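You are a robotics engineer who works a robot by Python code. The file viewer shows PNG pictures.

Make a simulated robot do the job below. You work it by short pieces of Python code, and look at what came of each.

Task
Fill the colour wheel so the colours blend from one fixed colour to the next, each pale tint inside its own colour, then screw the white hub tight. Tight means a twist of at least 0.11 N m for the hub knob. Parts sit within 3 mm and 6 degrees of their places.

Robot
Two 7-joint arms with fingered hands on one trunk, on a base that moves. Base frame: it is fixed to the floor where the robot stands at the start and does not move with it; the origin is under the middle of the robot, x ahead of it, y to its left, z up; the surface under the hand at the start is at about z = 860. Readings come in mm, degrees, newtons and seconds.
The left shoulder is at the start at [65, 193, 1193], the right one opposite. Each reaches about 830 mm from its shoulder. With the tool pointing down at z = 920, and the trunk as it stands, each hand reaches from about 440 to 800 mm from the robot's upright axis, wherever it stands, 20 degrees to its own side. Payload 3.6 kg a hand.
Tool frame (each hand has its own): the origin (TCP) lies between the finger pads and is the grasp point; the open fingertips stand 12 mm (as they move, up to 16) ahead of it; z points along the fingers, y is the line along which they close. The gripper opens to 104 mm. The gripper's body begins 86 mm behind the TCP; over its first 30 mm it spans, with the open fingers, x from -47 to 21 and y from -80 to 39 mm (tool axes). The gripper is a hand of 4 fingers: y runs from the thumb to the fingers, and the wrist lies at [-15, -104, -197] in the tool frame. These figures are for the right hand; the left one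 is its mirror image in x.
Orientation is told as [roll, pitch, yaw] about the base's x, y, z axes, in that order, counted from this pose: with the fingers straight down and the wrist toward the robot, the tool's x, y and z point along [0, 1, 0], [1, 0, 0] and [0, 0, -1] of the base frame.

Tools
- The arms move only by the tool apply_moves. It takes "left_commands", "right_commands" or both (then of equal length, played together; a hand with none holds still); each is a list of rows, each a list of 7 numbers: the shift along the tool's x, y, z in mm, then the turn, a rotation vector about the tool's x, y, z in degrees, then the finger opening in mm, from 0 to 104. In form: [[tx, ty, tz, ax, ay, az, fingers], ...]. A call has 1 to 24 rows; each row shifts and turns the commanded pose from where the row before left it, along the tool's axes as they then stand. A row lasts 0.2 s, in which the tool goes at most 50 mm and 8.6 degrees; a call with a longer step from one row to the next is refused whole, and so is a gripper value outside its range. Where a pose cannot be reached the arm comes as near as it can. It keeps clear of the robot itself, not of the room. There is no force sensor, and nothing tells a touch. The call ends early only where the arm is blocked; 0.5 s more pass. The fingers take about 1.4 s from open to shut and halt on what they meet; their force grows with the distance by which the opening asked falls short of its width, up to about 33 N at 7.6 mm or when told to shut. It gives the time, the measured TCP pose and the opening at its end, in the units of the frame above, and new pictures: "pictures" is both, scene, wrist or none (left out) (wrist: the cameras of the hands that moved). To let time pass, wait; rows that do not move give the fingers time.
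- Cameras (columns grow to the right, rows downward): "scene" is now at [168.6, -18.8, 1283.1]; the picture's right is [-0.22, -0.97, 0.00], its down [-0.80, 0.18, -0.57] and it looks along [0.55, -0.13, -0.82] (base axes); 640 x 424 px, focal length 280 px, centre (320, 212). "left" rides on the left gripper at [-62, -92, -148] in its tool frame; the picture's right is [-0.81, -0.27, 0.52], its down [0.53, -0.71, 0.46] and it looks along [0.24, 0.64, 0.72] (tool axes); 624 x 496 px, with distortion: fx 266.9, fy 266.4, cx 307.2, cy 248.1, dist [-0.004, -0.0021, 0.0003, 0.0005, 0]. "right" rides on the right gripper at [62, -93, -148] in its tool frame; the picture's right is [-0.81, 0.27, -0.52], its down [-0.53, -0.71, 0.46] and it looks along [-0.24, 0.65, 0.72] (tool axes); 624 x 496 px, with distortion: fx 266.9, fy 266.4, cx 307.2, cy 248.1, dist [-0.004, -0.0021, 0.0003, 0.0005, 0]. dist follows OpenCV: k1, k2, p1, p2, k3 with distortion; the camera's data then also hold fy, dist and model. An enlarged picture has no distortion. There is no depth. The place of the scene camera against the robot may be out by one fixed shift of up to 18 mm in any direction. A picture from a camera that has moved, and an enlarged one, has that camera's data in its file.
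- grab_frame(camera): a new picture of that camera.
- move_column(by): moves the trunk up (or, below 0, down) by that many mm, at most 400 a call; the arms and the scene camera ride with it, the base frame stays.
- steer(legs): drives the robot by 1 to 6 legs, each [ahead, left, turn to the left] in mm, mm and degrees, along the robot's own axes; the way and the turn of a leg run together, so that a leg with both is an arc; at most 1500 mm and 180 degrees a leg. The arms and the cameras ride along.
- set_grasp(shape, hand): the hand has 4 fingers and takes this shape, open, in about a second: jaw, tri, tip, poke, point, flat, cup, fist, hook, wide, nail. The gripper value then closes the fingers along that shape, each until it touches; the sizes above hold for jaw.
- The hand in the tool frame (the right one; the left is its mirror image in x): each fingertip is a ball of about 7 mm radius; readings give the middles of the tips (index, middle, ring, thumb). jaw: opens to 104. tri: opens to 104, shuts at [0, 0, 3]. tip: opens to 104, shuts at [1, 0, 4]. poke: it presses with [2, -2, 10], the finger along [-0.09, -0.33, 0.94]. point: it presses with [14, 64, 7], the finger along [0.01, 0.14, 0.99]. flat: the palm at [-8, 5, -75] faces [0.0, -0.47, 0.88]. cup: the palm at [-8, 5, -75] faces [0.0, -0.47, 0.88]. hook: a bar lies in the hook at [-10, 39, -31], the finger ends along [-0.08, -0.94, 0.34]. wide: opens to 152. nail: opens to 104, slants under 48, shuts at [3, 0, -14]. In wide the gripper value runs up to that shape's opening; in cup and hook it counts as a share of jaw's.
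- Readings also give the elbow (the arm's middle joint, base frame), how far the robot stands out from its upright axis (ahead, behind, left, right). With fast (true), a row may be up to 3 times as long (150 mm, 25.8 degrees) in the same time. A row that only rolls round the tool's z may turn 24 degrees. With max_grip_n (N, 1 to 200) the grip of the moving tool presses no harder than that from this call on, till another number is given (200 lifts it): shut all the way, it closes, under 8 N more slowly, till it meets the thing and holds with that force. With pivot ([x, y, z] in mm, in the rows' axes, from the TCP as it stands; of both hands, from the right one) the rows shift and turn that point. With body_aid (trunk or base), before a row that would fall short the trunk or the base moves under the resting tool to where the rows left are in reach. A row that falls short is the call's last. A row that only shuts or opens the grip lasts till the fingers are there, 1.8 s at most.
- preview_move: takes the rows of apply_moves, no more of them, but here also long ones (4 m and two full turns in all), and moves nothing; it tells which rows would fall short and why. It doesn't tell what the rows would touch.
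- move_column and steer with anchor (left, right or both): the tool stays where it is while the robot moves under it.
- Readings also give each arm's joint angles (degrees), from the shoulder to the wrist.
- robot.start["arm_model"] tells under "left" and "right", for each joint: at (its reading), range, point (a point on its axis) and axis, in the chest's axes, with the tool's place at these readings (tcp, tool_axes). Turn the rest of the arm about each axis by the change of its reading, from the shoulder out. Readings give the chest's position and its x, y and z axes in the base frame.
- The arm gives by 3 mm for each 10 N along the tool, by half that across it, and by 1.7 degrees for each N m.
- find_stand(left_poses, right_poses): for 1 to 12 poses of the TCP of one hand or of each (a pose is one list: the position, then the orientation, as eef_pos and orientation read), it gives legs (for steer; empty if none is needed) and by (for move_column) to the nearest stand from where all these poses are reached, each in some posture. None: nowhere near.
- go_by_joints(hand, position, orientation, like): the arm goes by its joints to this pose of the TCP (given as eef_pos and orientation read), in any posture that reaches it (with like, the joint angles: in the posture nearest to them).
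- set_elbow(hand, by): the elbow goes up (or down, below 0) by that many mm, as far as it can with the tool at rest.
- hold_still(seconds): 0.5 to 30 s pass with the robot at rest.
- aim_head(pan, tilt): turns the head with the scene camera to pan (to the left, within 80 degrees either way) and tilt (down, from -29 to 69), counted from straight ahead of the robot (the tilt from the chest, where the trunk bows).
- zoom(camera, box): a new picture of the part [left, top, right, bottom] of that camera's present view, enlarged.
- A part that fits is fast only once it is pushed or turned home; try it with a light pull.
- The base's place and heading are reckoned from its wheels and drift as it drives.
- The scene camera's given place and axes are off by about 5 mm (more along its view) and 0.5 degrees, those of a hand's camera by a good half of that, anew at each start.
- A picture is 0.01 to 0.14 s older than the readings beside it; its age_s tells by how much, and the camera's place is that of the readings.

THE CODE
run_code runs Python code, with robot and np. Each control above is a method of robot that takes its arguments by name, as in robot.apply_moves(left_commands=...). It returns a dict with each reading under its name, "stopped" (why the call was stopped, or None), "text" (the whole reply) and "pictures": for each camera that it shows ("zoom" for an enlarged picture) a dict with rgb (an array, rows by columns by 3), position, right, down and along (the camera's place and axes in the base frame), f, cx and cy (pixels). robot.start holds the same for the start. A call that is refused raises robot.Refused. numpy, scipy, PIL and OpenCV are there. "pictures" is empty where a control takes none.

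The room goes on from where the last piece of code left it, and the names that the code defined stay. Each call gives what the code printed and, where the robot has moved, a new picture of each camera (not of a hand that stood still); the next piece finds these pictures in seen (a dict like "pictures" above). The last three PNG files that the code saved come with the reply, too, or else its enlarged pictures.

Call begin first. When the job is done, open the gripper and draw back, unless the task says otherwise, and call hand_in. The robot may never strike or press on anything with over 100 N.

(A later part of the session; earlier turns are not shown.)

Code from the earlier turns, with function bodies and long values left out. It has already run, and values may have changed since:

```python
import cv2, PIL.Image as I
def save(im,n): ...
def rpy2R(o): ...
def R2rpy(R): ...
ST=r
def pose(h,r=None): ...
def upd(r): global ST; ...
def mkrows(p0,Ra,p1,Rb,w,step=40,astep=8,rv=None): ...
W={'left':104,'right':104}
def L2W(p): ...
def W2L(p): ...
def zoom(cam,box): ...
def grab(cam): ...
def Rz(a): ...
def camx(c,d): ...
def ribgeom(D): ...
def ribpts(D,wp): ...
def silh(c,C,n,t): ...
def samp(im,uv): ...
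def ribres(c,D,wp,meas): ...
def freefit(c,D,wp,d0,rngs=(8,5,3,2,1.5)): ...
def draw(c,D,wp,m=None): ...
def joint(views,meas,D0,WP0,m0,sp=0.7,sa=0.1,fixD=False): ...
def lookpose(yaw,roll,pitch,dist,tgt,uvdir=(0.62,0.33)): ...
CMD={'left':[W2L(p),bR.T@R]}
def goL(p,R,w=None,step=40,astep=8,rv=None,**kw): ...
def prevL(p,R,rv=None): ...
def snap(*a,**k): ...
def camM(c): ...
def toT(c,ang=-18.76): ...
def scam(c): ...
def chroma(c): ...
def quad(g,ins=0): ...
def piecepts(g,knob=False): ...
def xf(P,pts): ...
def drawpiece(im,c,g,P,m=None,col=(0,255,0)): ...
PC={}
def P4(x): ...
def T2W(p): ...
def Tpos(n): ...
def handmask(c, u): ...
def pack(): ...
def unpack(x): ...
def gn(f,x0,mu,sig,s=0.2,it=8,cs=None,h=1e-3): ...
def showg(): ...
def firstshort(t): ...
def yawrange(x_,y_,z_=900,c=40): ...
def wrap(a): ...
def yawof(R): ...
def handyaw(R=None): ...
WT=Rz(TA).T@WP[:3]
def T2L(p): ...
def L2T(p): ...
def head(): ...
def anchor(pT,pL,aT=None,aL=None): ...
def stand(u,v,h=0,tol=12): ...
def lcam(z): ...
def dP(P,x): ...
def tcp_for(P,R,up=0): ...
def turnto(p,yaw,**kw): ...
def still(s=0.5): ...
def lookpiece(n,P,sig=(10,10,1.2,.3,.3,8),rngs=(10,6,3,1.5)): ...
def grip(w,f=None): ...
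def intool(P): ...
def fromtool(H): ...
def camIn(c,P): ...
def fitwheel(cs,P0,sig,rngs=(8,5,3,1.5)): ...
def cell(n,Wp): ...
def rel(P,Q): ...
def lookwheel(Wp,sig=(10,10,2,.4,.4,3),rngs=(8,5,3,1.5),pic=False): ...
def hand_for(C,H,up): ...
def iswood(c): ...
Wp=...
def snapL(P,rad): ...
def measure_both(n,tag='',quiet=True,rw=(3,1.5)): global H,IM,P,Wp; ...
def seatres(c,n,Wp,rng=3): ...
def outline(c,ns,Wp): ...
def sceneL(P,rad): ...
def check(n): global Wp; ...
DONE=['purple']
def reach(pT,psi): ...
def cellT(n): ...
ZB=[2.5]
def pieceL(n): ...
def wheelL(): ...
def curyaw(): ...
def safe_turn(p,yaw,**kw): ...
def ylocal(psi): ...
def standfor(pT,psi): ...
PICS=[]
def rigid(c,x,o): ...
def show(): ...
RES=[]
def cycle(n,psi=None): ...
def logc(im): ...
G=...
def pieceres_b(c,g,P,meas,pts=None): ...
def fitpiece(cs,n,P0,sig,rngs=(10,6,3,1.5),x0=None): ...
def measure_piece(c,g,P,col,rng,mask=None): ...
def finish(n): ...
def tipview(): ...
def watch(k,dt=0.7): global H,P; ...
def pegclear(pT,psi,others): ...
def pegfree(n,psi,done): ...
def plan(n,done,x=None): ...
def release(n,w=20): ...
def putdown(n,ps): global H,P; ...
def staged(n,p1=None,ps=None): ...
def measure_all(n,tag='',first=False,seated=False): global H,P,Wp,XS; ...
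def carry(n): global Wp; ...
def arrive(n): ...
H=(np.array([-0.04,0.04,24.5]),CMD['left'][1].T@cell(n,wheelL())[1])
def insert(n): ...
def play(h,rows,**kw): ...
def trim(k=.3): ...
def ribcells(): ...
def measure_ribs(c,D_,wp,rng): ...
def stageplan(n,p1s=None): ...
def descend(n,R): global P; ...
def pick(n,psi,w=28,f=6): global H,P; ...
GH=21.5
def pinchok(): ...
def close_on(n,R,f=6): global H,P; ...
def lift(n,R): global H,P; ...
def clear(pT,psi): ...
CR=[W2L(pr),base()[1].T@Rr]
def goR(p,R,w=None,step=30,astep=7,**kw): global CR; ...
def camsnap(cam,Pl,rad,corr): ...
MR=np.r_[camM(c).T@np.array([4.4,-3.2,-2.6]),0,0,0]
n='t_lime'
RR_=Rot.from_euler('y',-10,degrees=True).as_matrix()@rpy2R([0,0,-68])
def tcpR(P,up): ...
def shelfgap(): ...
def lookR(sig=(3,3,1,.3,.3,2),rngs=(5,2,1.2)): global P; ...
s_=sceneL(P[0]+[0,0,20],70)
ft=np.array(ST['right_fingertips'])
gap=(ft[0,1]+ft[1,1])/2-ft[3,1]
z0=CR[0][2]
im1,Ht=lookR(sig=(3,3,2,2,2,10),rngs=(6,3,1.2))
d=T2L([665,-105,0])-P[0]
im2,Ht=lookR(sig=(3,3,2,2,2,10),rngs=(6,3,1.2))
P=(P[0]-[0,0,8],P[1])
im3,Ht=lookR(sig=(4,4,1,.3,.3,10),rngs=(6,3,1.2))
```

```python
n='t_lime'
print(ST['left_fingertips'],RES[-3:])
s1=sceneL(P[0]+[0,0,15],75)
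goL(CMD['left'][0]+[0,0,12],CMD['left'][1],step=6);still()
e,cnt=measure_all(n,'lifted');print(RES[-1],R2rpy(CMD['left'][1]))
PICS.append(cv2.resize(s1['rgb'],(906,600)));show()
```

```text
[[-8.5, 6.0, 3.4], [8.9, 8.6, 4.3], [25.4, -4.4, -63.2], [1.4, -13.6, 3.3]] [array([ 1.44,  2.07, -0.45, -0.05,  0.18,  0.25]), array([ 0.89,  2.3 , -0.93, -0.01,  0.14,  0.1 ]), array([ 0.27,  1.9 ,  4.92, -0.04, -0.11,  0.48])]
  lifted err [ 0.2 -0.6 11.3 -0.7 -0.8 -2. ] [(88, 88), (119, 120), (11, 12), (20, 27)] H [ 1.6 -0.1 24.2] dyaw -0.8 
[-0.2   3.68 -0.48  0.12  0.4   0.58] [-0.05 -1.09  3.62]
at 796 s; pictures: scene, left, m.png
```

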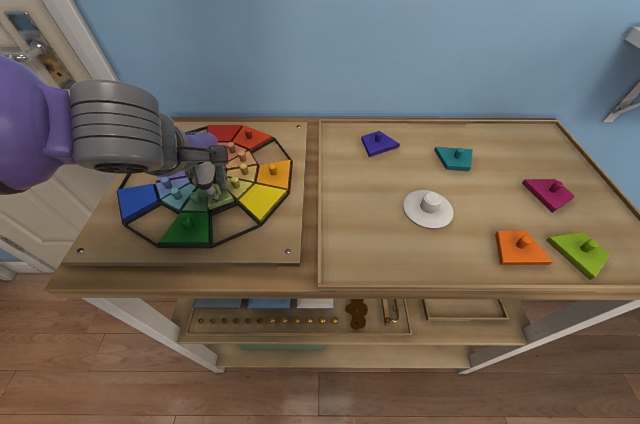

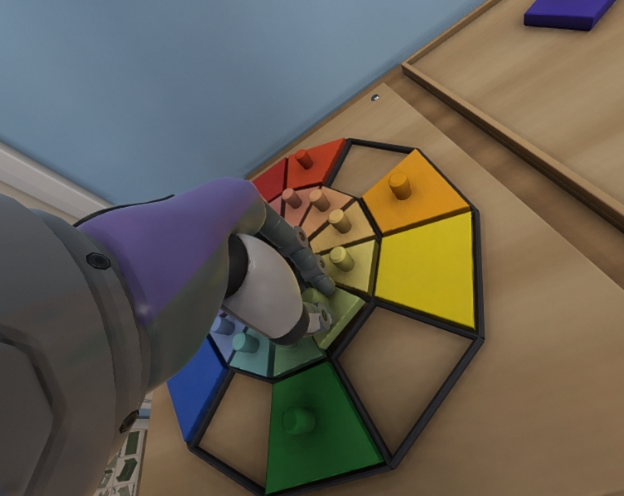

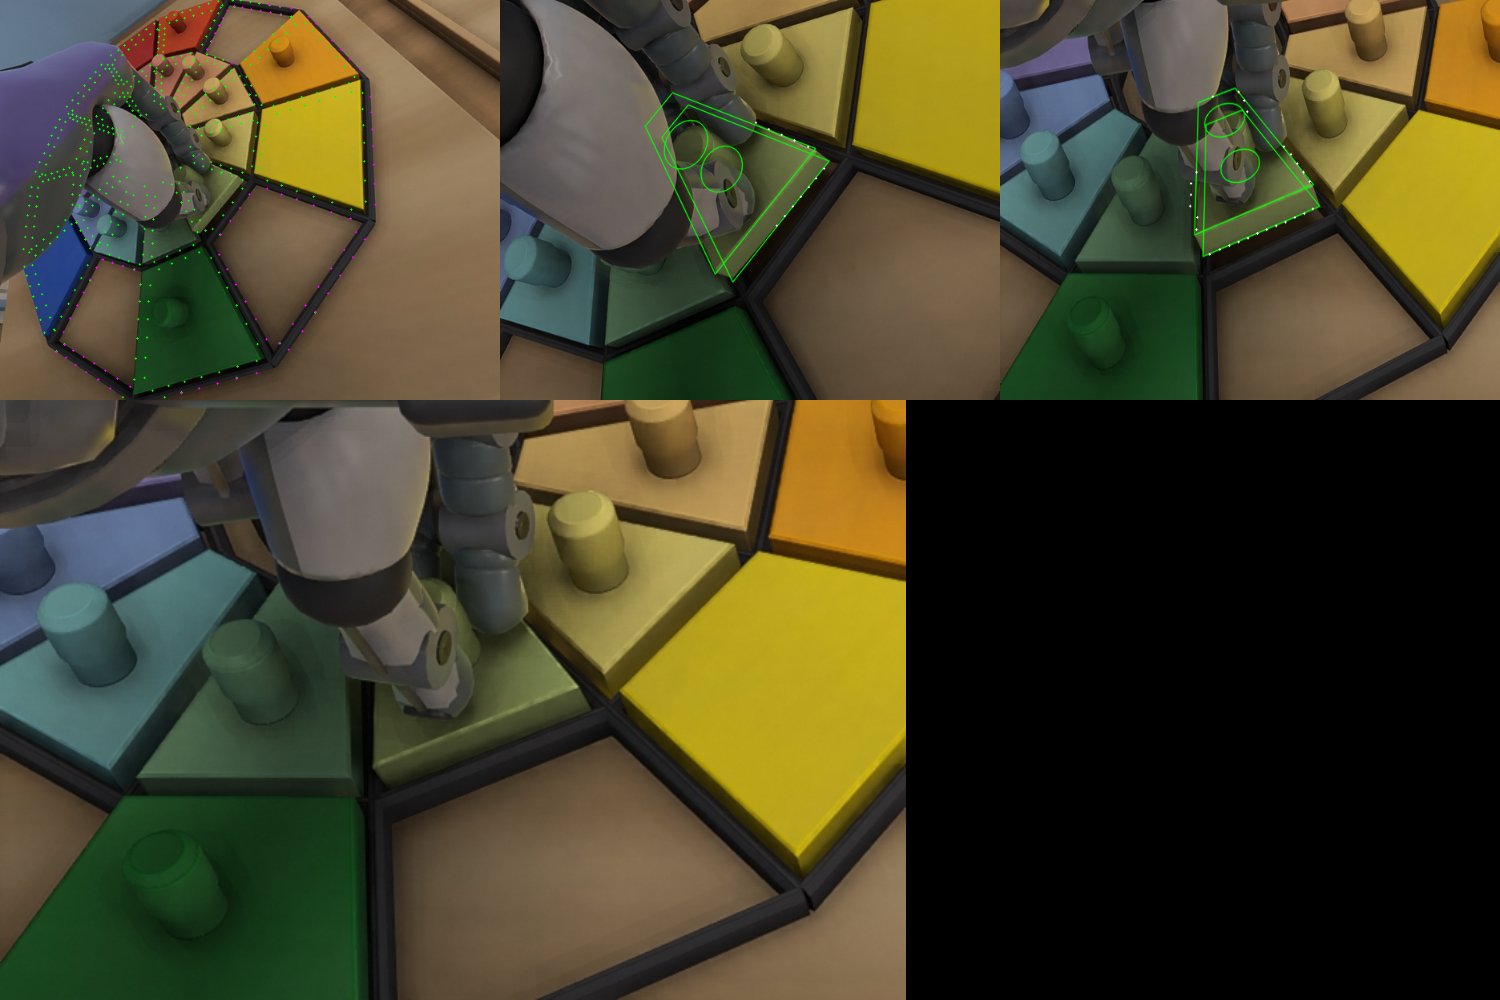

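```python
C=cell(n,Wp);p,R=hand_for(C,H,40);goL(p,R,step=10)
p2=p+C[1]@[75,0,0];goL(p2,R,step=20);goL(p2+[0,0,-15],R);still()
for _ in range(2): e,cnt=measure_all(n,'clean')
show()
```

```text
clean err [73.8  0.9 24.9 -0.2 -0.2 -1. ] [(72, 72), (94, 96), (12, 12), (20, 23)] H [ 1.5 -0.1 24.2] dyaw -0.8 
  clean err [73.8  0.9 24.8 -0.3 -0.2 -0.8] [(70, 70), (95, 96), (12, 12), (20, 23)] H [ 1.5 -0.1 24.3] dyaw 0.1
at 800 s; pictures: scene, left, m.png
```

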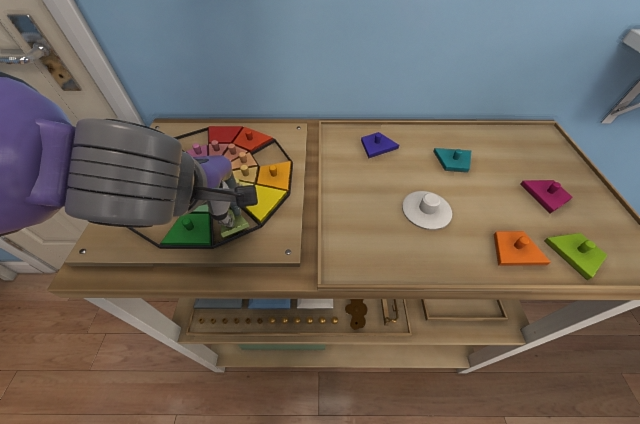

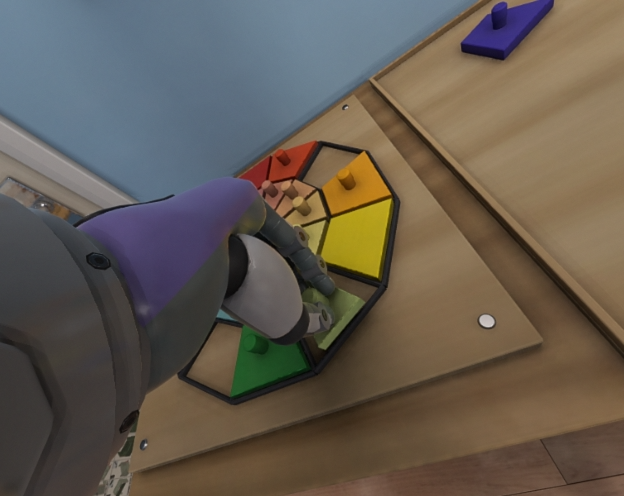

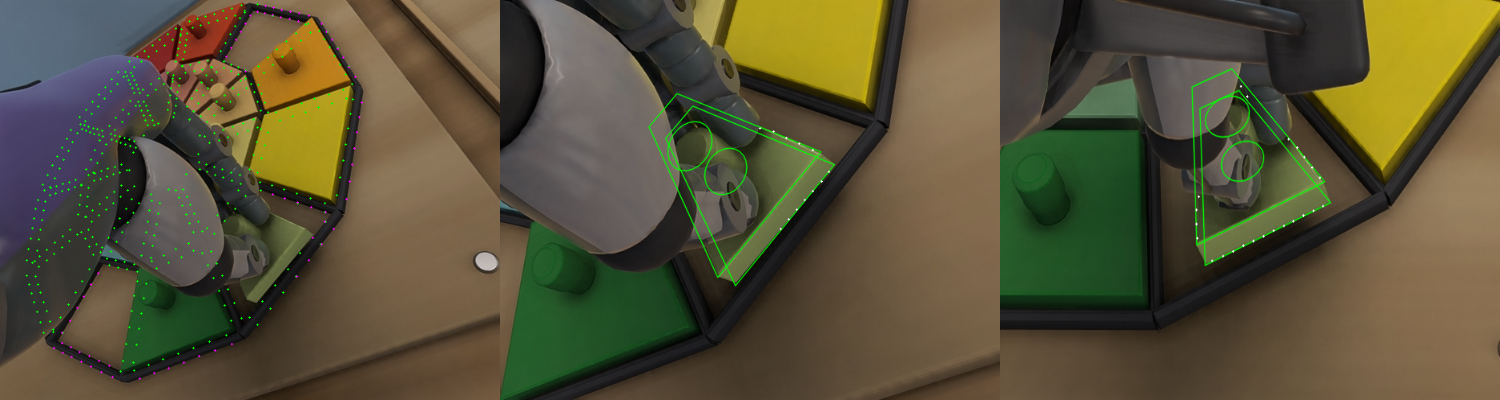

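```python
Hk=H
goL(CMD['left'][0]+[0,0,15],CMD['left'][1])
p,R=hand_for(cell(n,Wp),H,40);goL(p,R,step=20)
for up in (16,10,7.5,5,2.5,0):
    p,R=hand_for(cell(n,Wp),H,up);z_before=Wp[0][2];goL(p,R,step=8)
    e,cnt=measure_all(n,f'up{up}',seated=up<8);H=Hk
    e2=rel(fromtool(Hk),cell(n,Wp));print('     by the fixed hold',e2.round(1),'reading',RES[-1][:3].round(1))
    if e2[2]-up>2.2 and up<9:print('blocked');break
show()
```

```text
up16 err [ 1.   0.  16.9  0.5  0.2 -0.1] [(95, 96), (117, 119), (12, 12), (24, 25)] H [ 1.2  0.  24.4] dyaw 0.0 
     by the fixed hold [ 1.  -0.2 17.   0.1  0.  -0.1] reading [ 1.   3.6 -0. ]
  up10 err [ 0.3  0.5 10.2  0.2 -0.1  0.3] [(93, 93), (119, 120), (12, 12), (25, 25)] H [ 1.3 -0.1 24.6] dyaw 0.4 
     by the fixed hold [ 0.2  0.4 10.4  0.1 -0.  -0.1] reading [0.1 1.7 1.2]
  up7.5 err [ 0.5  0.6  7.4  0.2  0.1 -0.1] [(92, 92), (119, 120), (5, 5), (12, 13)] H [ 1.1 -0.3 24.4] dyaw 0.0 
     by the fixed hold [ 0.2  0.4  7.4  0.1  0.  -0.1] reading [0.  1.9 0.4]
  up5 err [ 0.1 -0.5  5.  -0.2  0.   0.7] [(92, 92), (119, 119), (5, 5), (13, 15)] H [ 0.9 -0.5 24.4] dyaw 0.3 
     by the fixed hold [-0.5 -0.8  5.1 -0.2  0.1  0.4] reading [0.9 2.7 0.5]
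  up2.5 err [-0.1  0.2  3.1  0.1 -0.   0.2] [(93, 93), (119, 120), (5, 5), (12, 12)] H [ 1.4 -0.  24.4] dyaw 0.3 
     by the fixed hold [-0.1  0.   3.1  0.1 -0.  -0.1] reading [0.7 1.6 0.8]
  up0 err [-0.1  0.3  0.6  0.1 -0.1 -0. ] [(89, 89), (119, 120), (5, 5), (12, 13)] H [ 1.4 -0.1 24.4] dyaw 0.1 
     by the fixed hold [-0.2  0.3  0.7  0.1 -0.  -0.1] reading [1.4 2.8 1.9]
at 807 s; pictures: scene, left, m.png
```

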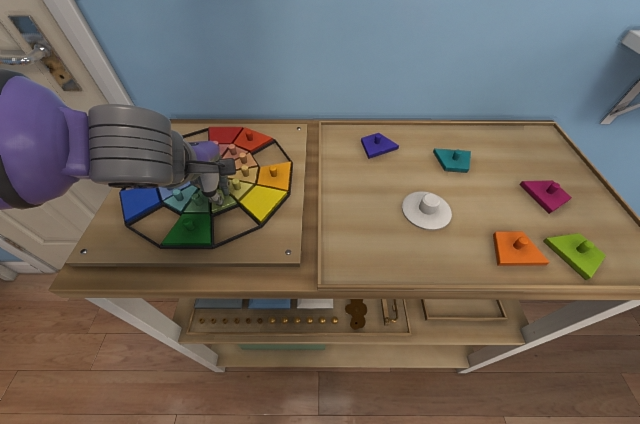

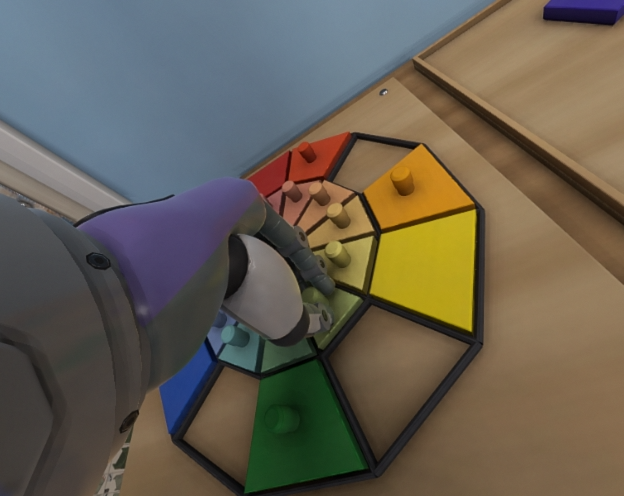

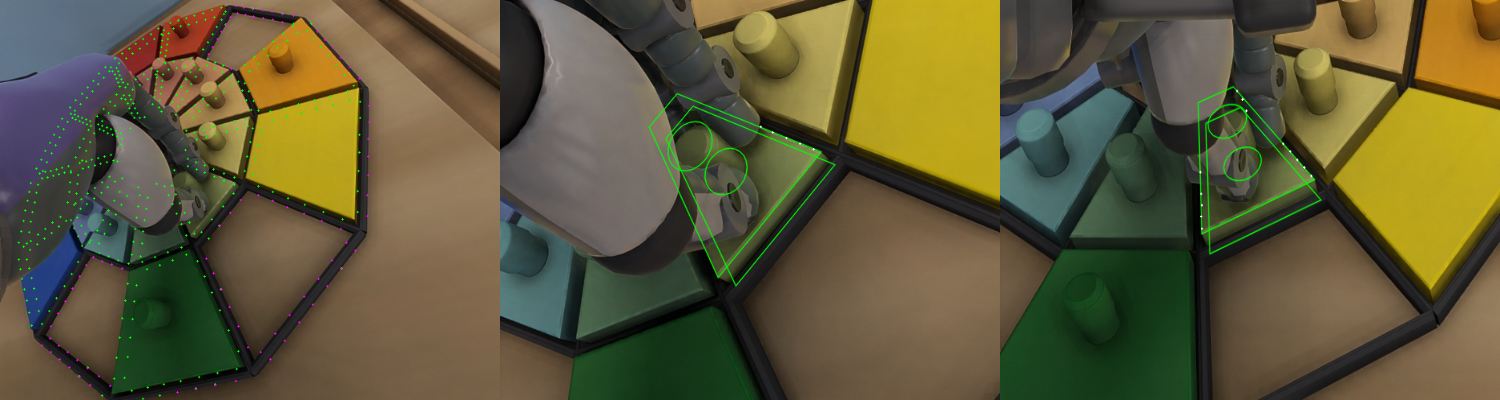

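```python
release(n);show()
def insert(n):
    global H
    for it,up in enumerate([17,12,12,12,12,12]):
        p,R=hand_for(cell(n,Wp),H,up)
        if it==0 and CMD['left'][0][2]>p[2]+15:
            p0,Ra=CMD['left'];pm=p+[0,0,19]
            play('left',mkrows(p0,Ra,pm,R,0,10,5)+mkrows(pm,R,p,R,0,10,5))
        else: goL(p,R,step=14,astep=5)
        e,cnt=measure_all(n,'hover')
        if cnt[2][0]+cnt[3][0]<18 or cnt[2][0]<5: raise RuntimeError('poor fit')
        if it and np.hypot(e[0],e[1])<1.2 and abs(e[5])<1.5 and abs(e[3:5]).max()<2:break
    else: raise RuntimeError('no alignment')
    Hk=H
    for up in (7.5,3.5,0):
        p,R=hand_for(cell(n,Wp),Hk,up);goL(p,R,step=5)
        e,cnt=measure_all(n,f'up{up}',seated=True);H=Hk
        e2=rel(fromtool(Hk),cell(n,Wp))
        if e2[2]-up>2.2:
            print('blocked',e2);goL(CMD['left'][0]+[0,0,10],R,step=5);return False
    return abs(e[3:5]).max()<4 and abs(e[5])<5
```

```text
opened 22.3
  seat t_lime hand {0: (-0.7, -0.7), 2: (-0.3, -0.3), 3: (-1.2, -1.1)} 104 scene {0: (-0.2, -0.1), 2: (0.3, 0.4), 3: (-1.1, -1.1)} 131 [1.55 4.17 0.85]
at 811 s; pictures: scene, left, m.png
```

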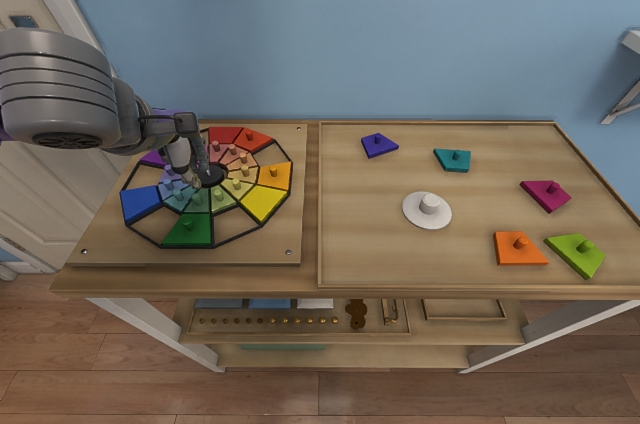

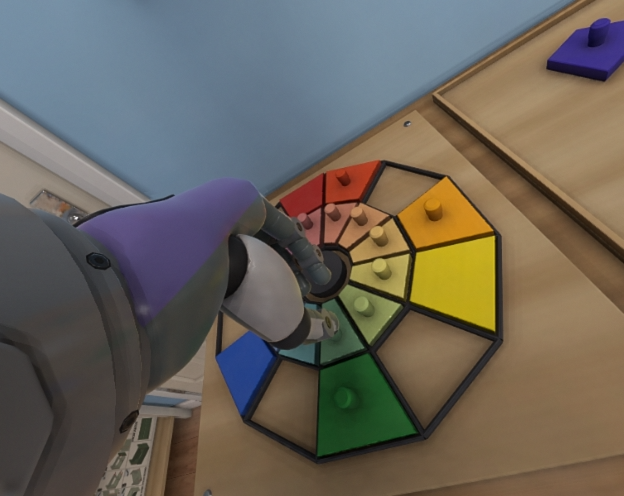

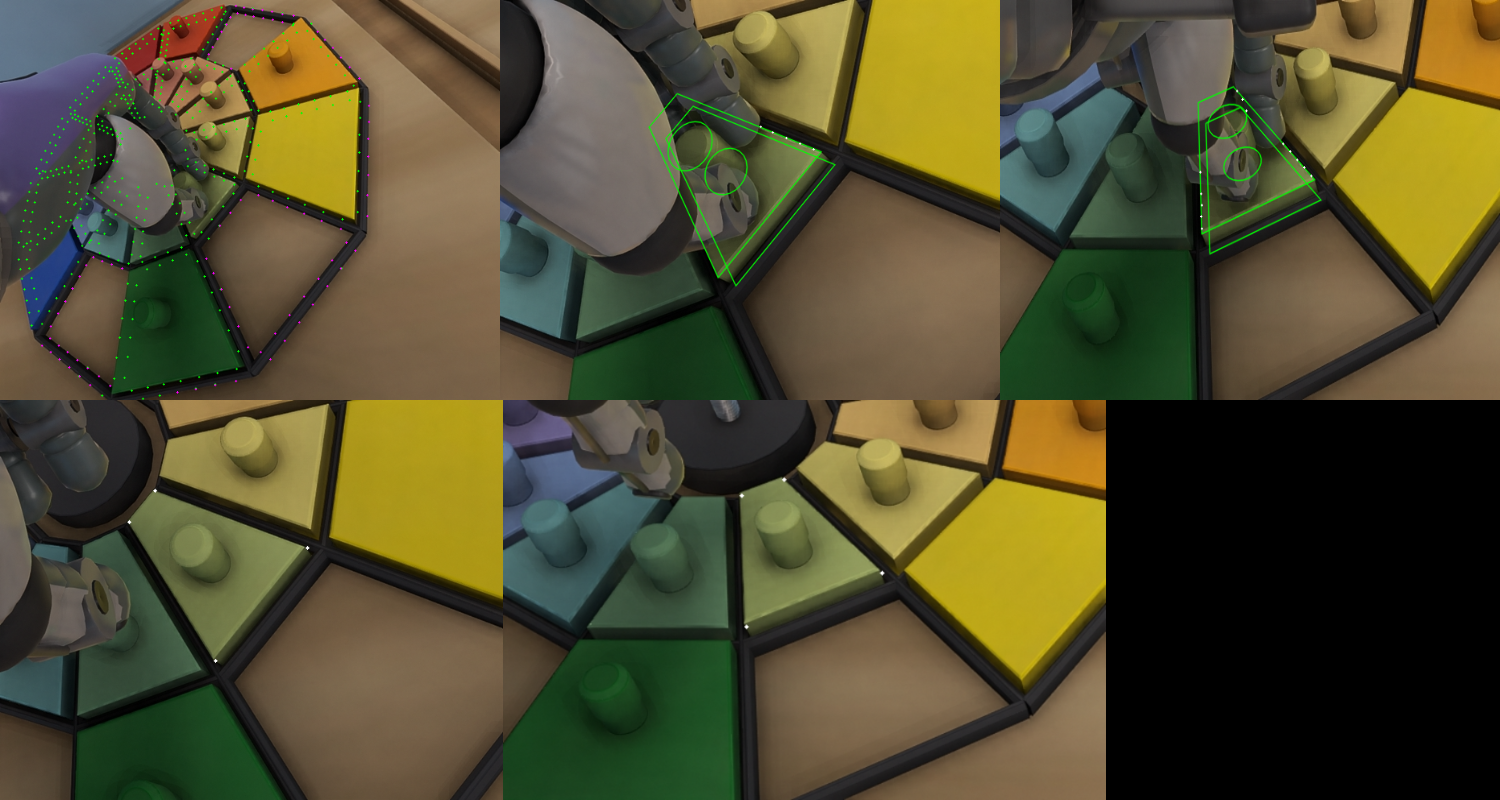

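```python
SPOT=np.array([545.,195,866.4])
staged('magenta')
```

```text
magenta stage (67.8, 30, 35, (43, 105, 24, 52, 19))
 stand (array([  54., -304.]), np.float64(-0.2))
  look magenta d [ 8.43  7.89  0.02 -0.01  0.04  0.24] n 44 e 0.02
  look magenta d [ 0.34 -1.23 -0.14 -0.   -0.01  0.1 ] n 33 e 0.02
  look magenta d [ 0.82  1.92  0.04 -0.54  1.46  1.03] n 27 e 0.05
  held [ 1.55  1.67 24.96] 6.7 [[-9.6, 9.6, 4.1], [8.9, 13.0, 3.6]] [0.6, -10.0, 2.2]
 stand (array([35.,  8.]), np.float64(-0.3))
  look magenta d [-0.47  0.86 -0.04  0.93  0.44  1.57] n 26 e 0.05
(-84, (42, 110, 26, 50, 19))
magenta pick yaw 110
 stand (array([ 41., -12.]), np.float64(-0.6))
  look magenta d [ 1.97  0.62 -0.23 -0.02  0.06  0.15] n 48 e 0.02
  look magenta d [ 0.76  0.04 -0.05 -0.01 -0.    0.08] n 34 e 0.01
  look magenta d [ 0.15 -0.51 -0.04 -0.66 -0.14  1.15] n 28 e 0.02
  held [ 0.34 -0.54 25.04] 6.2 [[-9.5, 7.3, 3.9], [8.7, 9.2, 3.4]] [0.4, -13.8, 3.1]
 place yaw 25 reach 53 pegs 19
 stand (array([104., 393.]), np.float64(-0.9))
  high err [ 5.8  2.4 45.9  1.5  0.   1.2] [(40, 40), (148, 148), (27, 28), (43, 43)] H [ 0.5 -0.6 23.9] dyaw 1.5 ('W', array([-4.2, -5.1, -2.7, -0. ]), 'S', array([ 1.9,  2.3, -3.1]))
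  hover err [ 1.1  1.3 15.5  2.6  0.5 -0.4] [(17, 17), (133, 133), (28, 28), (43, 43)] H [ 1.6 -1.  24.3] dyaw -0.3 
  hover err [-0.  -0.1 10.8  0.1  0.1 -0. ] [(12, 12), (132, 132), (28, 28), (40, 42)] H [ 1.7 -0.9 24.6] dyaw -0.0 
  up7.5 err [-0.2  0.8  9.  -1.1 -0.8  0.9] [(12, 12), (130, 130), (4, 4), (7, 7)] H [ 1.8 -1.3 24.4] dyaw 0.9 
  up3.5 err [-0.2  0.6  3.8 -0.7 -0.2  1.8] [(6, 6), (129, 129), (4, 4), (6, 6)] H [ 2.  -1.1 24.5] dyaw 1.8 
  up0 err [ 0.9  0.1  0.5 -0.2 -0.4 -0.8] [(6, 6), (129, 129), (4, 4), (7, 7)] H [ 2.1 -0.5 24.4] dyaw -0.7 
  opened 23.0
  seat magenta hand {1: (-1.5, -1.5), 2: (-0.3, -0.2)} 31 scene {1: (-2.4, -2.4)} 127 [-2.39  0.18  1.23]
at 863 s; pictures: scene, right, left, m.png
```

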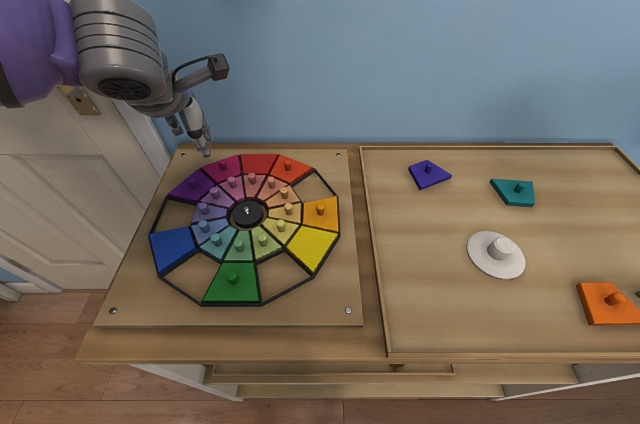

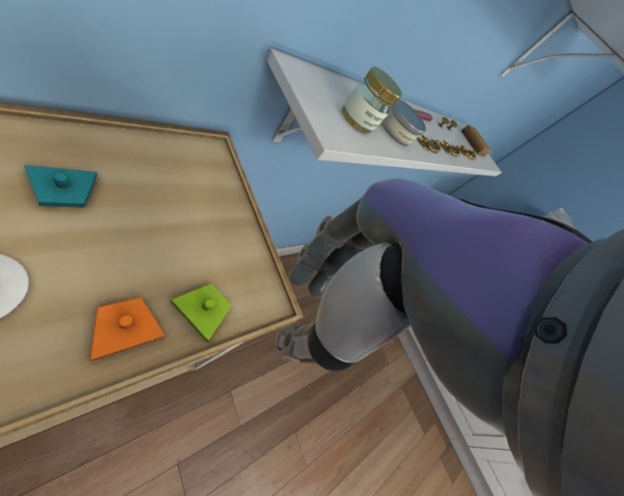

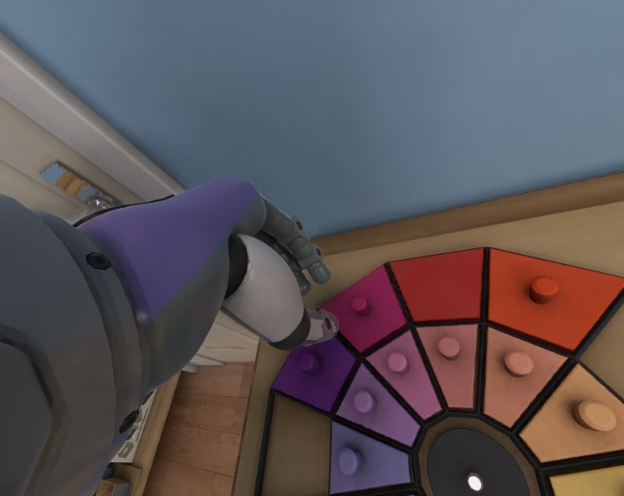

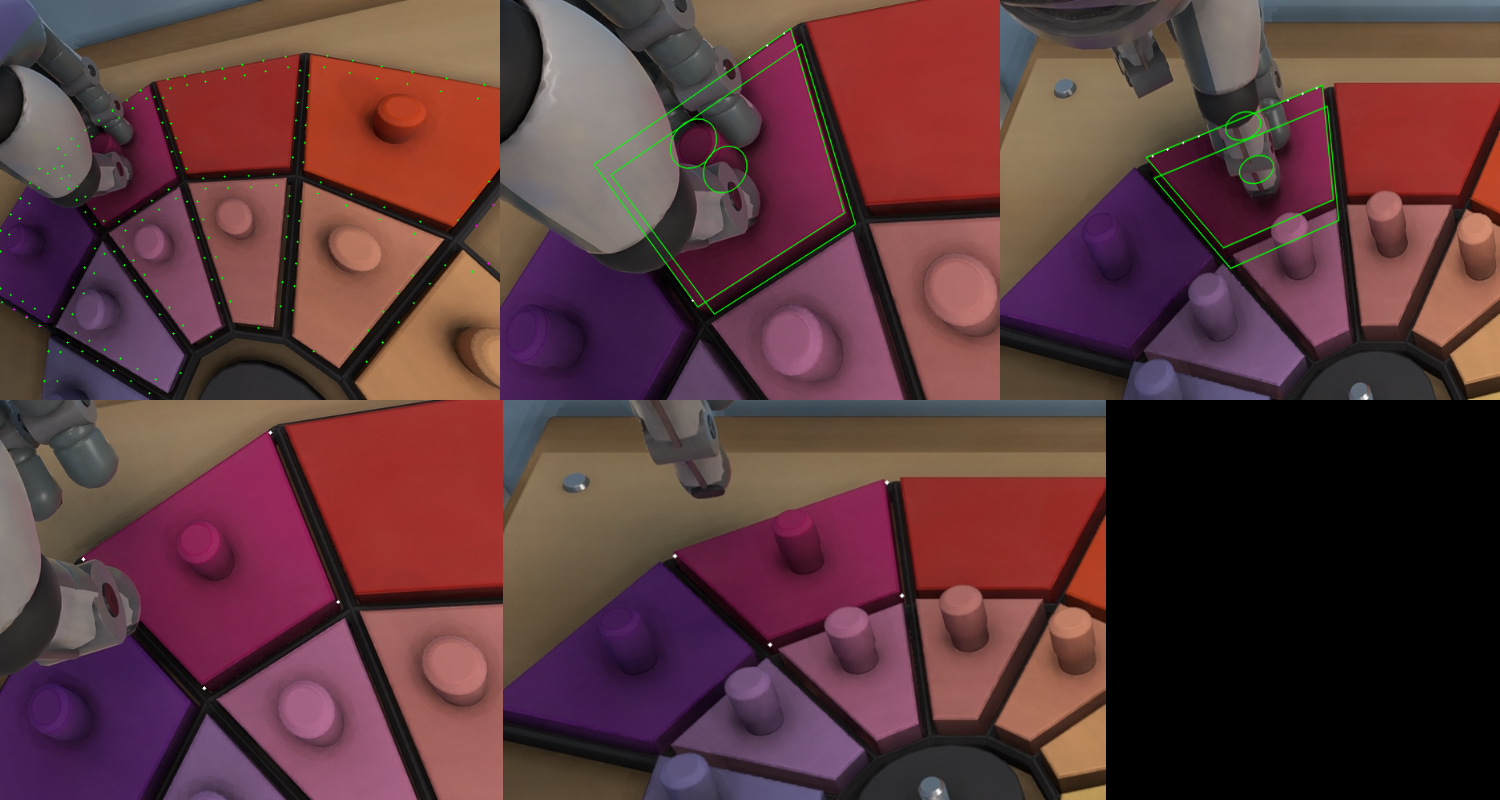

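```python
staged('orange')
```

```text
orange stage (66.0, -10, 65, (44, -15, 29, 25, 30))
 stand (array([ -59., -163.]), np.float64(-1.6))
  look orange d [-7.4  -8.42  0.18  0.01  0.13 -0.2 ] n 48 e 0.06
  look orange d [-0.18 -2.01  0.02  0.02  0.04 -0.11] n 36 e 0.05
  look orange d [-0.27  1.    0.07  0.34  0.26  3.15] n 25 e 0.02
  held [ 1.25 -0.41 24.93] 6.3 [[-8.3, 7.3, 4.0], [8.0, 10.8, 3.1]] [-0.1, -13.4, 3.3]
 stand (array([ 34., -17.]), np.float64(-1.8))
  look orange d [-0.44  0.37  0.11 -0.39  0.9   2.08] n 25 e 0.04
(39, (44, -15, 24, 25, 30))
orange pick yaw -15
 stand (array([40., 64.]), np.float64(-1.5))
  look orange d [-3.64 -0.37 -0.09  0.03  0.07  0.61] n 48 e 0.04
  look orange d [ 0.36  0.1  -0.04 -0.    0.01 -0.07] n 33 e 0.02
  look orange d [ 0.1  -1.52 -0.03 -0.63  0.64  2.94] n 24 e 0.05
  held [-1.16  0.46 25.03] 4.3 [[-8.8, 9.3, 4.5], [9.2, 10.3, 3.8]] [0.1, -12.7, 2.0]
 place yaw 22 reach 57 pegs 29
 stand (array([104., 230.]), np.float64(-1.7))
  high err [-11.   -6.1  44.   -1.3  -0.7  -2.1] [(30, 30), (111, 112), (24, 24), (35, 41)] H [-0.6 -0.1 25.3] dyaw -2.5 ('W', array([11. , -5.6, -2. , -0.6]), 'S', array([-2.7, -5.2, -3.4]))
  hover err [ 0.6  0.4 17.2  1.5 -0.8 -1. ] [(17, 17), (97, 99), (23, 23), (40, 41)] H [-1.3  0.3 25.4] dyaw -1.1 
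  hover err [ 0.  -0.6 11.5 -0.8 -0.2  1.1] [(20, 20), (95, 96), (24, 24), (40, 40)] H [-1.3  0.  25.5] dyaw 1.1 
  up7.5 err [-0.3 -0.3  7.7 -0.   0.3 -0.1] [(21, 21), (102, 102), (2, 2), (28, 28)] H [-1.4 -0.  25.4] dyaw -0.1 
  up3.5 err [-0.3 -0.6  3.1 -0.7  0.9  0.1] [(23, 23), (102, 103), (2, 2), (12, 17)] H [-1.6 -0.4 25.6] dyaw 0.1 
  up0 err [0.1 1.3 1.1 0.2 0.5 0.4] [(16, 16), (103, 103), (2, 2), (11, 16)] H [-1.5  0.3 25.3] dyaw 0.3 
  opened 20.5
  seat orange hand {2: (-1.3, -1.1), 3: (-0.5, -0.4)} 33 scene {1: (0.3, 0.4), 2: (-1.8, -1.7), 3: (0.3, 0.4)} 102 [2.86 4.29 2.99]
at 915 s; pictures: scene, right, left, m.png
```

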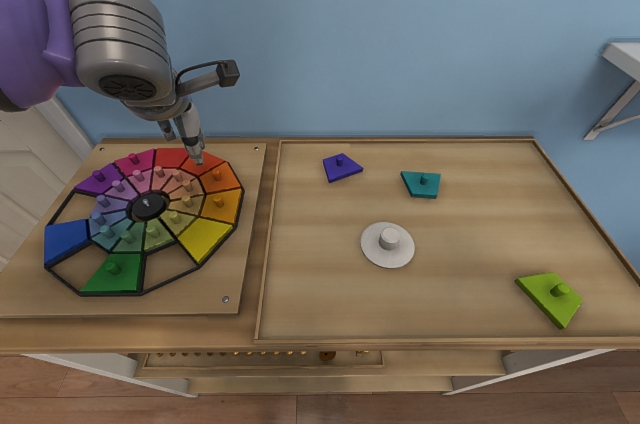

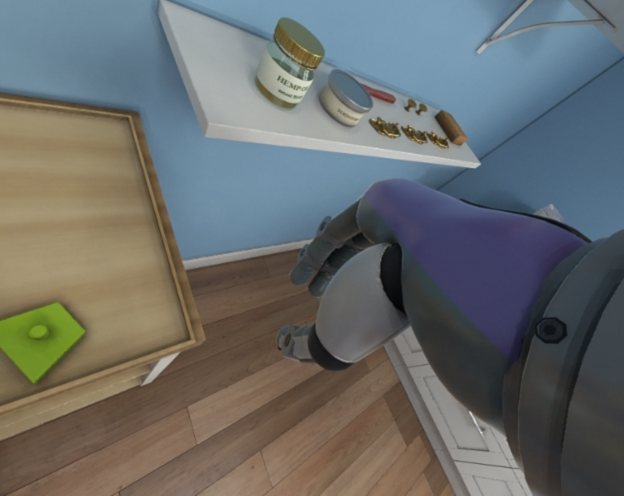

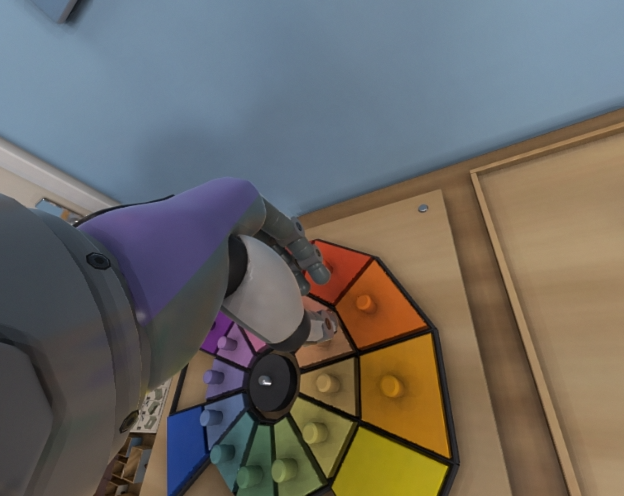

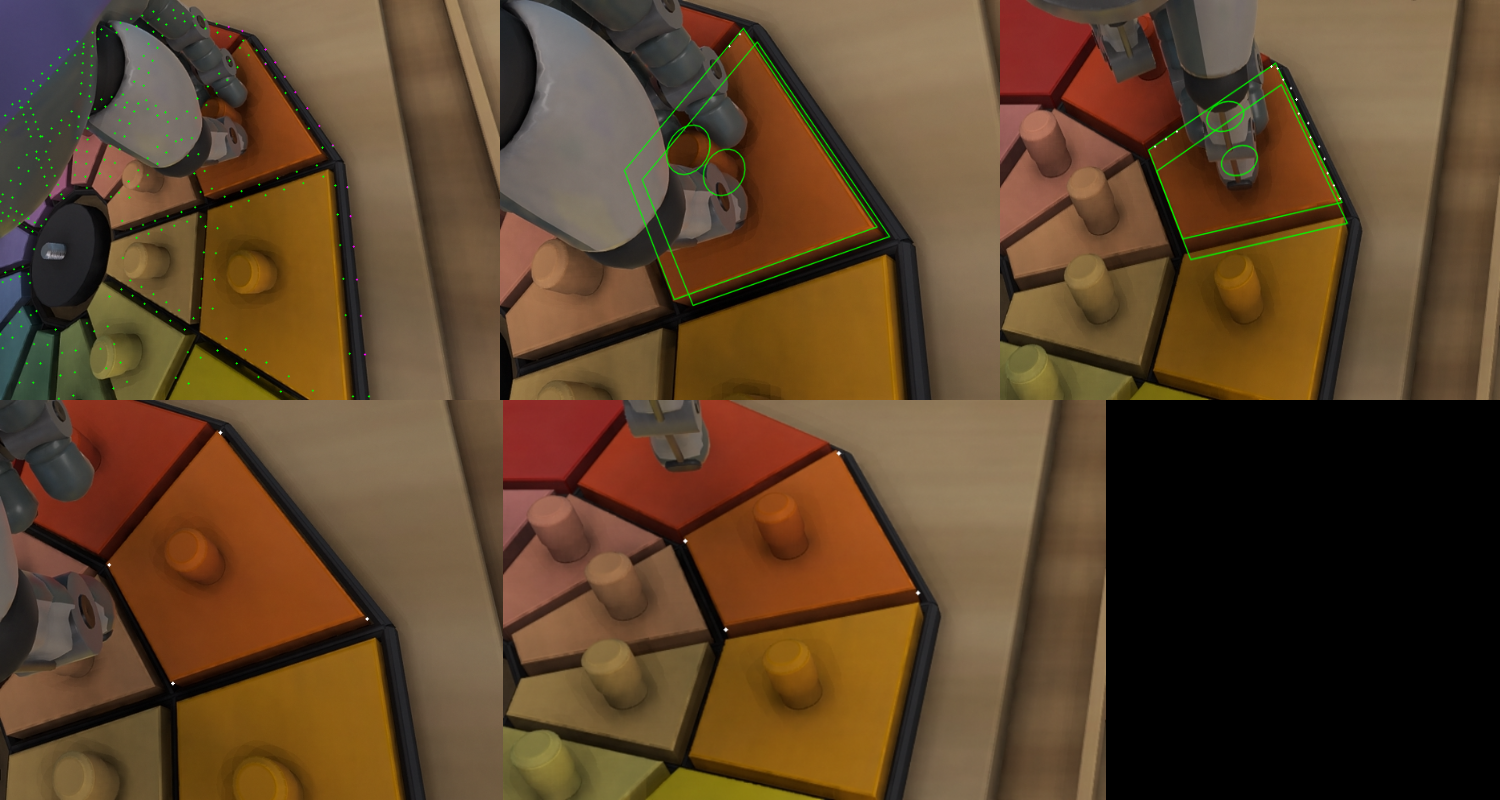

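```python
staged('indigo')
```

```text
indigo stage (66.8, 40, 35, (42, 130, 20, 30, 29))
 stand (array([109., -22.]), np.float64(-1.7))
  look indigo d [ 2.85  1.36 -0.05 -0.01 -0.02  0.05] n 44 e 0.02
  look indigo d [-0.6   0.7  -0.   -0.01 -0.   -0.01] n 35 e 0.02
  look indigo d [ 1.1  -1.23 -0.13 -0.63  0.36  4.85] n 21 e 0.04
  held [-1.35  0.01 25.13] 6.8 [[-7.8, 10.3, 4.5], [8.4, 9.6, 3.3]] [0.7, -11.7, 3.2]
 stand (array([31., 11.]), np.float64(-1.6))
  look indigo d [ 0.25 -0.1   0.11  0.18 -0.46  1.36] n 22 e 0.04
(-116, (41, 135, 19, 25, 29))
indigo pick yaw 135
 stand (array([ 45., -13.]), np.float64(-1.7))
  look indigo d [ 3.84  2.93  0.38 -0.02  0.01 -1.5 ] n 48 e 0.02
  look indigo d [1.16 0.75 0.03 0.   0.   0.02] n 33 e 0.02
  look indigo d [-0.82  1.27  0.15  0.21 -0.14  2.37] n 25 e 0.01
  held [-0.06  1.47 24.85] 4.9 [[-9.3, 9.2, 3.3], [9.0, 9.7, 3.7]] [0.6, -10.8, 3.1]
 place yaw 19 reach 59 pegs 29
 stand (array([ 81., 465.]), np.float64(-2.0))
  high err [ 0.9 -8.2 43.2 -2.   0.5 -2.4] [(27, 27), (93, 95), (26, 26), (37, 38)] H [-0.1  1.4 24.7] dyaw -2.9 ('W', array([-9.9, -1.3, -1. , -0.7]), 'S', array([-5.5, -1.9, -2.9]))
  hover err [-1.2  0.5 17.2  0.3  0.  -0.5] [(20, 20), (84, 84), (26, 26), (38, 38)] H [-0.2  1.3 24.6] dyaw -0.1 
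  hover err [ 0.   0.2 12.8 -0.  -0.   0. ] [(19, 19), (84, 84), (26, 26), (38, 38)] H [-0.2  1.3 24.3] dyaw 0.1 
  up7.5 err [-0.7 -0.1  6.6  0.  -0.3  1.1] [(15, 15), (84, 88), (5, 5), (14, 14)] H [-0.8  1.5 24.4] dyaw 1.1 
  up3.5 err [-0.5 -1.1  3.9  0.   0.3  0.6] [(14, 14), (83, 85), (5, 5), (14, 14)] H [-0.8  1.4 24.2] dyaw 0.7 
  up0 err [ 0.4 -1.1  0.5 -0.6 -0.3  0.5] [(14, 14), (90, 90), (5, 5), (13, 14)] H [ 0.   1.6 24.1] dyaw 0.5 
  opened 22.8
  seat indigo hand {0: (-1.5, -1.4), 1: (-0.2, -0.0)} 30 scene {0: (-1.4, -1.4), 1: (-1.4, -0.2)} 91 [4.57 2.34 0.34]
at 963 s; pictures: scene, right, left, m.png
```

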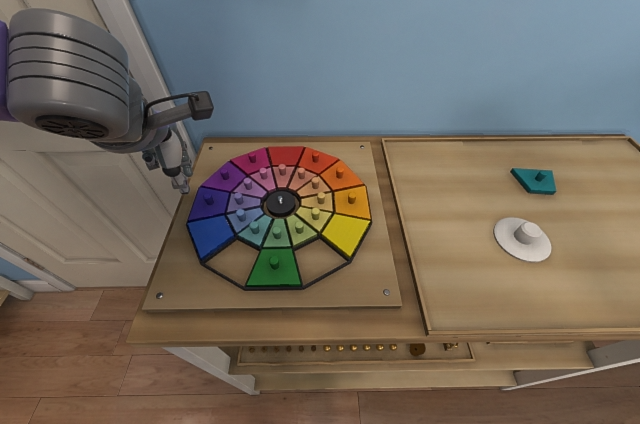

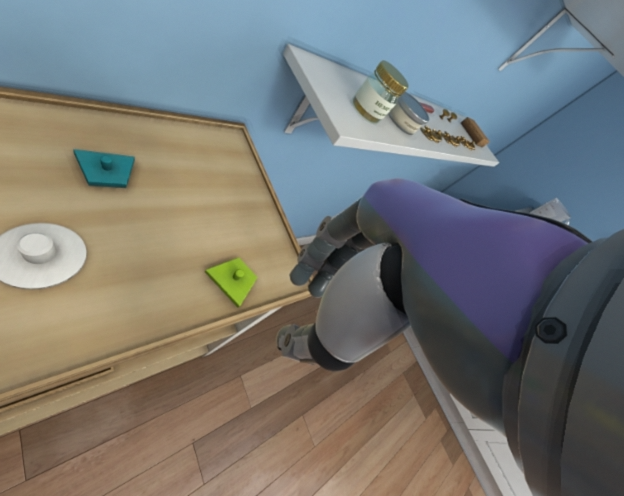

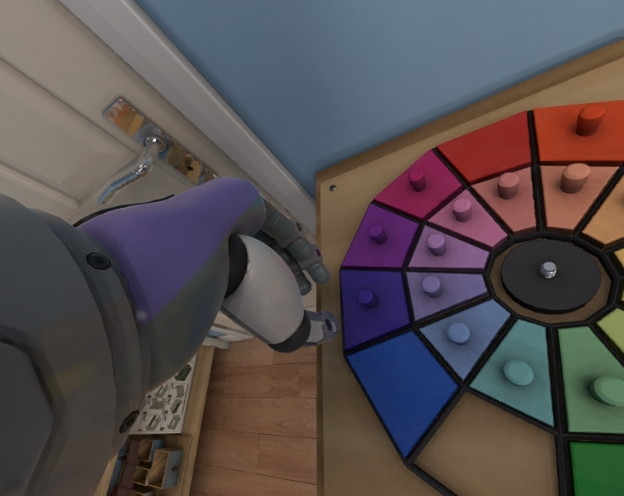

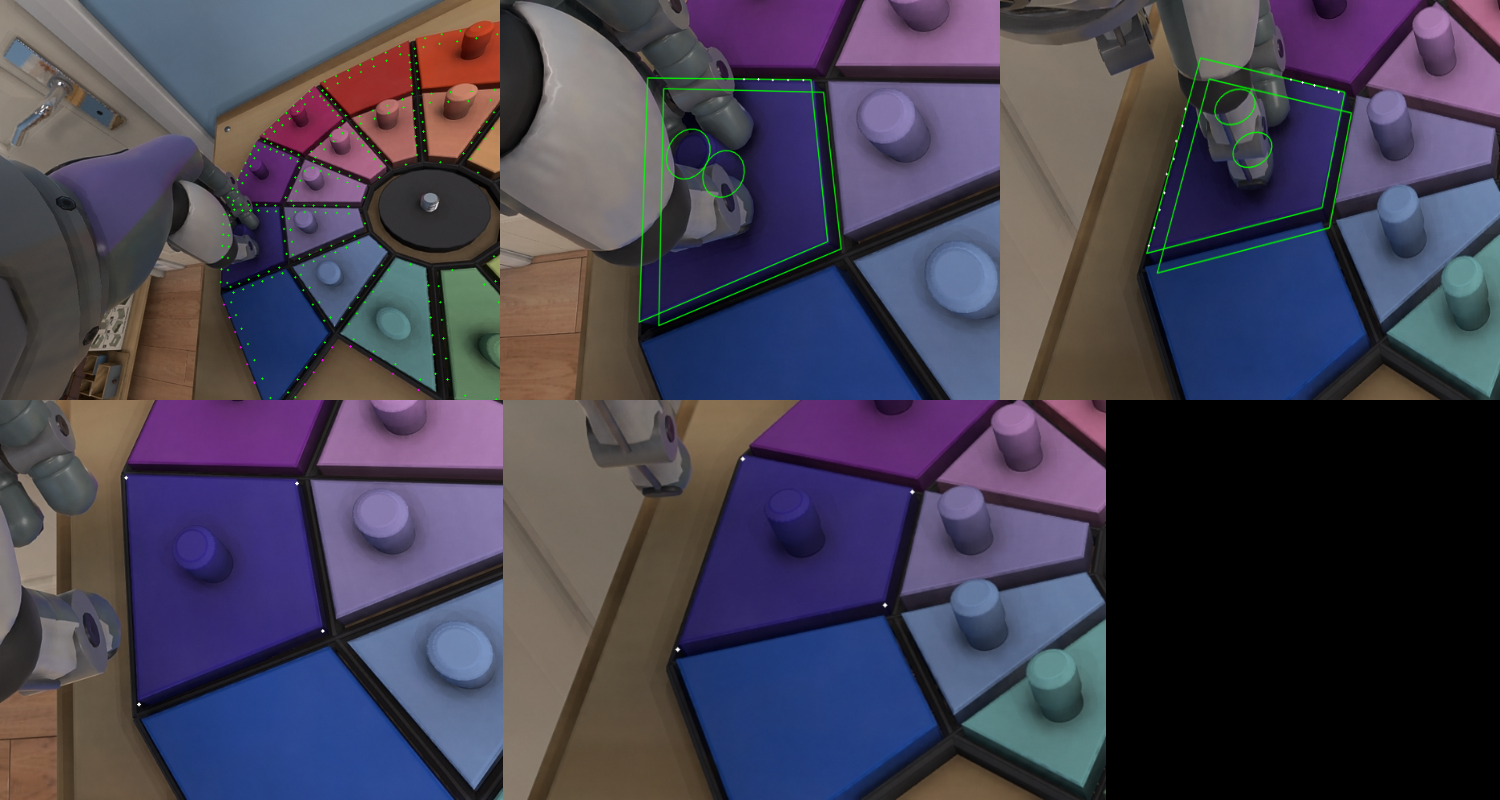

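```python
def arrive(n):
    e,cnt=measure_all(n,'high',first=True)
    if cnt[0][0]+cnt[1][0]<45 or cnt[2][0]<7 or cnt[1][0]<.75*cnt[1][1] or cnt[0][0]<.6*cnt[0][1]: raise RuntimeError('poor fit')
    anchor(WT,Wp[0],0,yawof(Wp[1]));ZB[0]=.5*ZB[0]+.5*(Wp[0][2]-WT[2])
staged('teal')
```

```text
teal stage (64.4, 0, 115, (44, -15, 26, 25, 23))
 stand (array([ 106., -126.]), np.float64(-1.3))
  look teal d [ 4.64  1.85  0.37  0.02 -0.02  0.26] n 48 e 0.02
  look teal d [-1.12  0.98  0.07 -0.   -0.01  0.04] n 34 e 0.02
  look teal d [ 2.06  1.93  0.2  -0.51  0.24  3.5 ] n 23 e 0.03
  held [ 2.18  2.1  24.8 ] 8.2 [[-9.4, 5.9, 2.9], [8.3, 11.7, 3.3]] [0.3, -10.9, 1.8]
 stand (array([ 43., -13.]), np.float64(-1.7))
  look teal d [ 0.29 -0.53 -0.1  -0.09  0.52 -2.44] n 24 e 0.03
(40, (44, -15, 25, 25, 23))
teal pick yaw -15
 stand (array([44., 67.]), np.float64(-1.8))
  look teal d [-2.18  4.76 -0.78 -0.07  0.14 -0.81] n 43 e 0.07
  look teal d [ 4.64 -0.85  0.35 -0.01  0.   -0.05] n 28 e 0.04
Traceback (most recent call last):
  File "code35", line 26, in cycle
    trim();return _cycle(n,psi)
                  ~~~~~~^^^^^^^
  File "code34", line 116, in cycle
    pick(n,psi);carry(n)
    ~~~~^^^^^^^
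  File "code62", line 40, in pick
    descend(n,R);close_on(n,R,f);lift(n,R)
    ~~~~~~~^^^^^
  File "code62", line 22, in descend
    if q['n']<12 or abs(q['x'][:3]).max()>3: PICS[:]=[im];raise RuntimeError('poor fit 2')
                                                          ^^^^^^^^^^^^^^^^^^^^^^^^^^^^^^^^
RuntimeError: poor fit 2
at 998 s; pictures: scene, right, left, m.png
```

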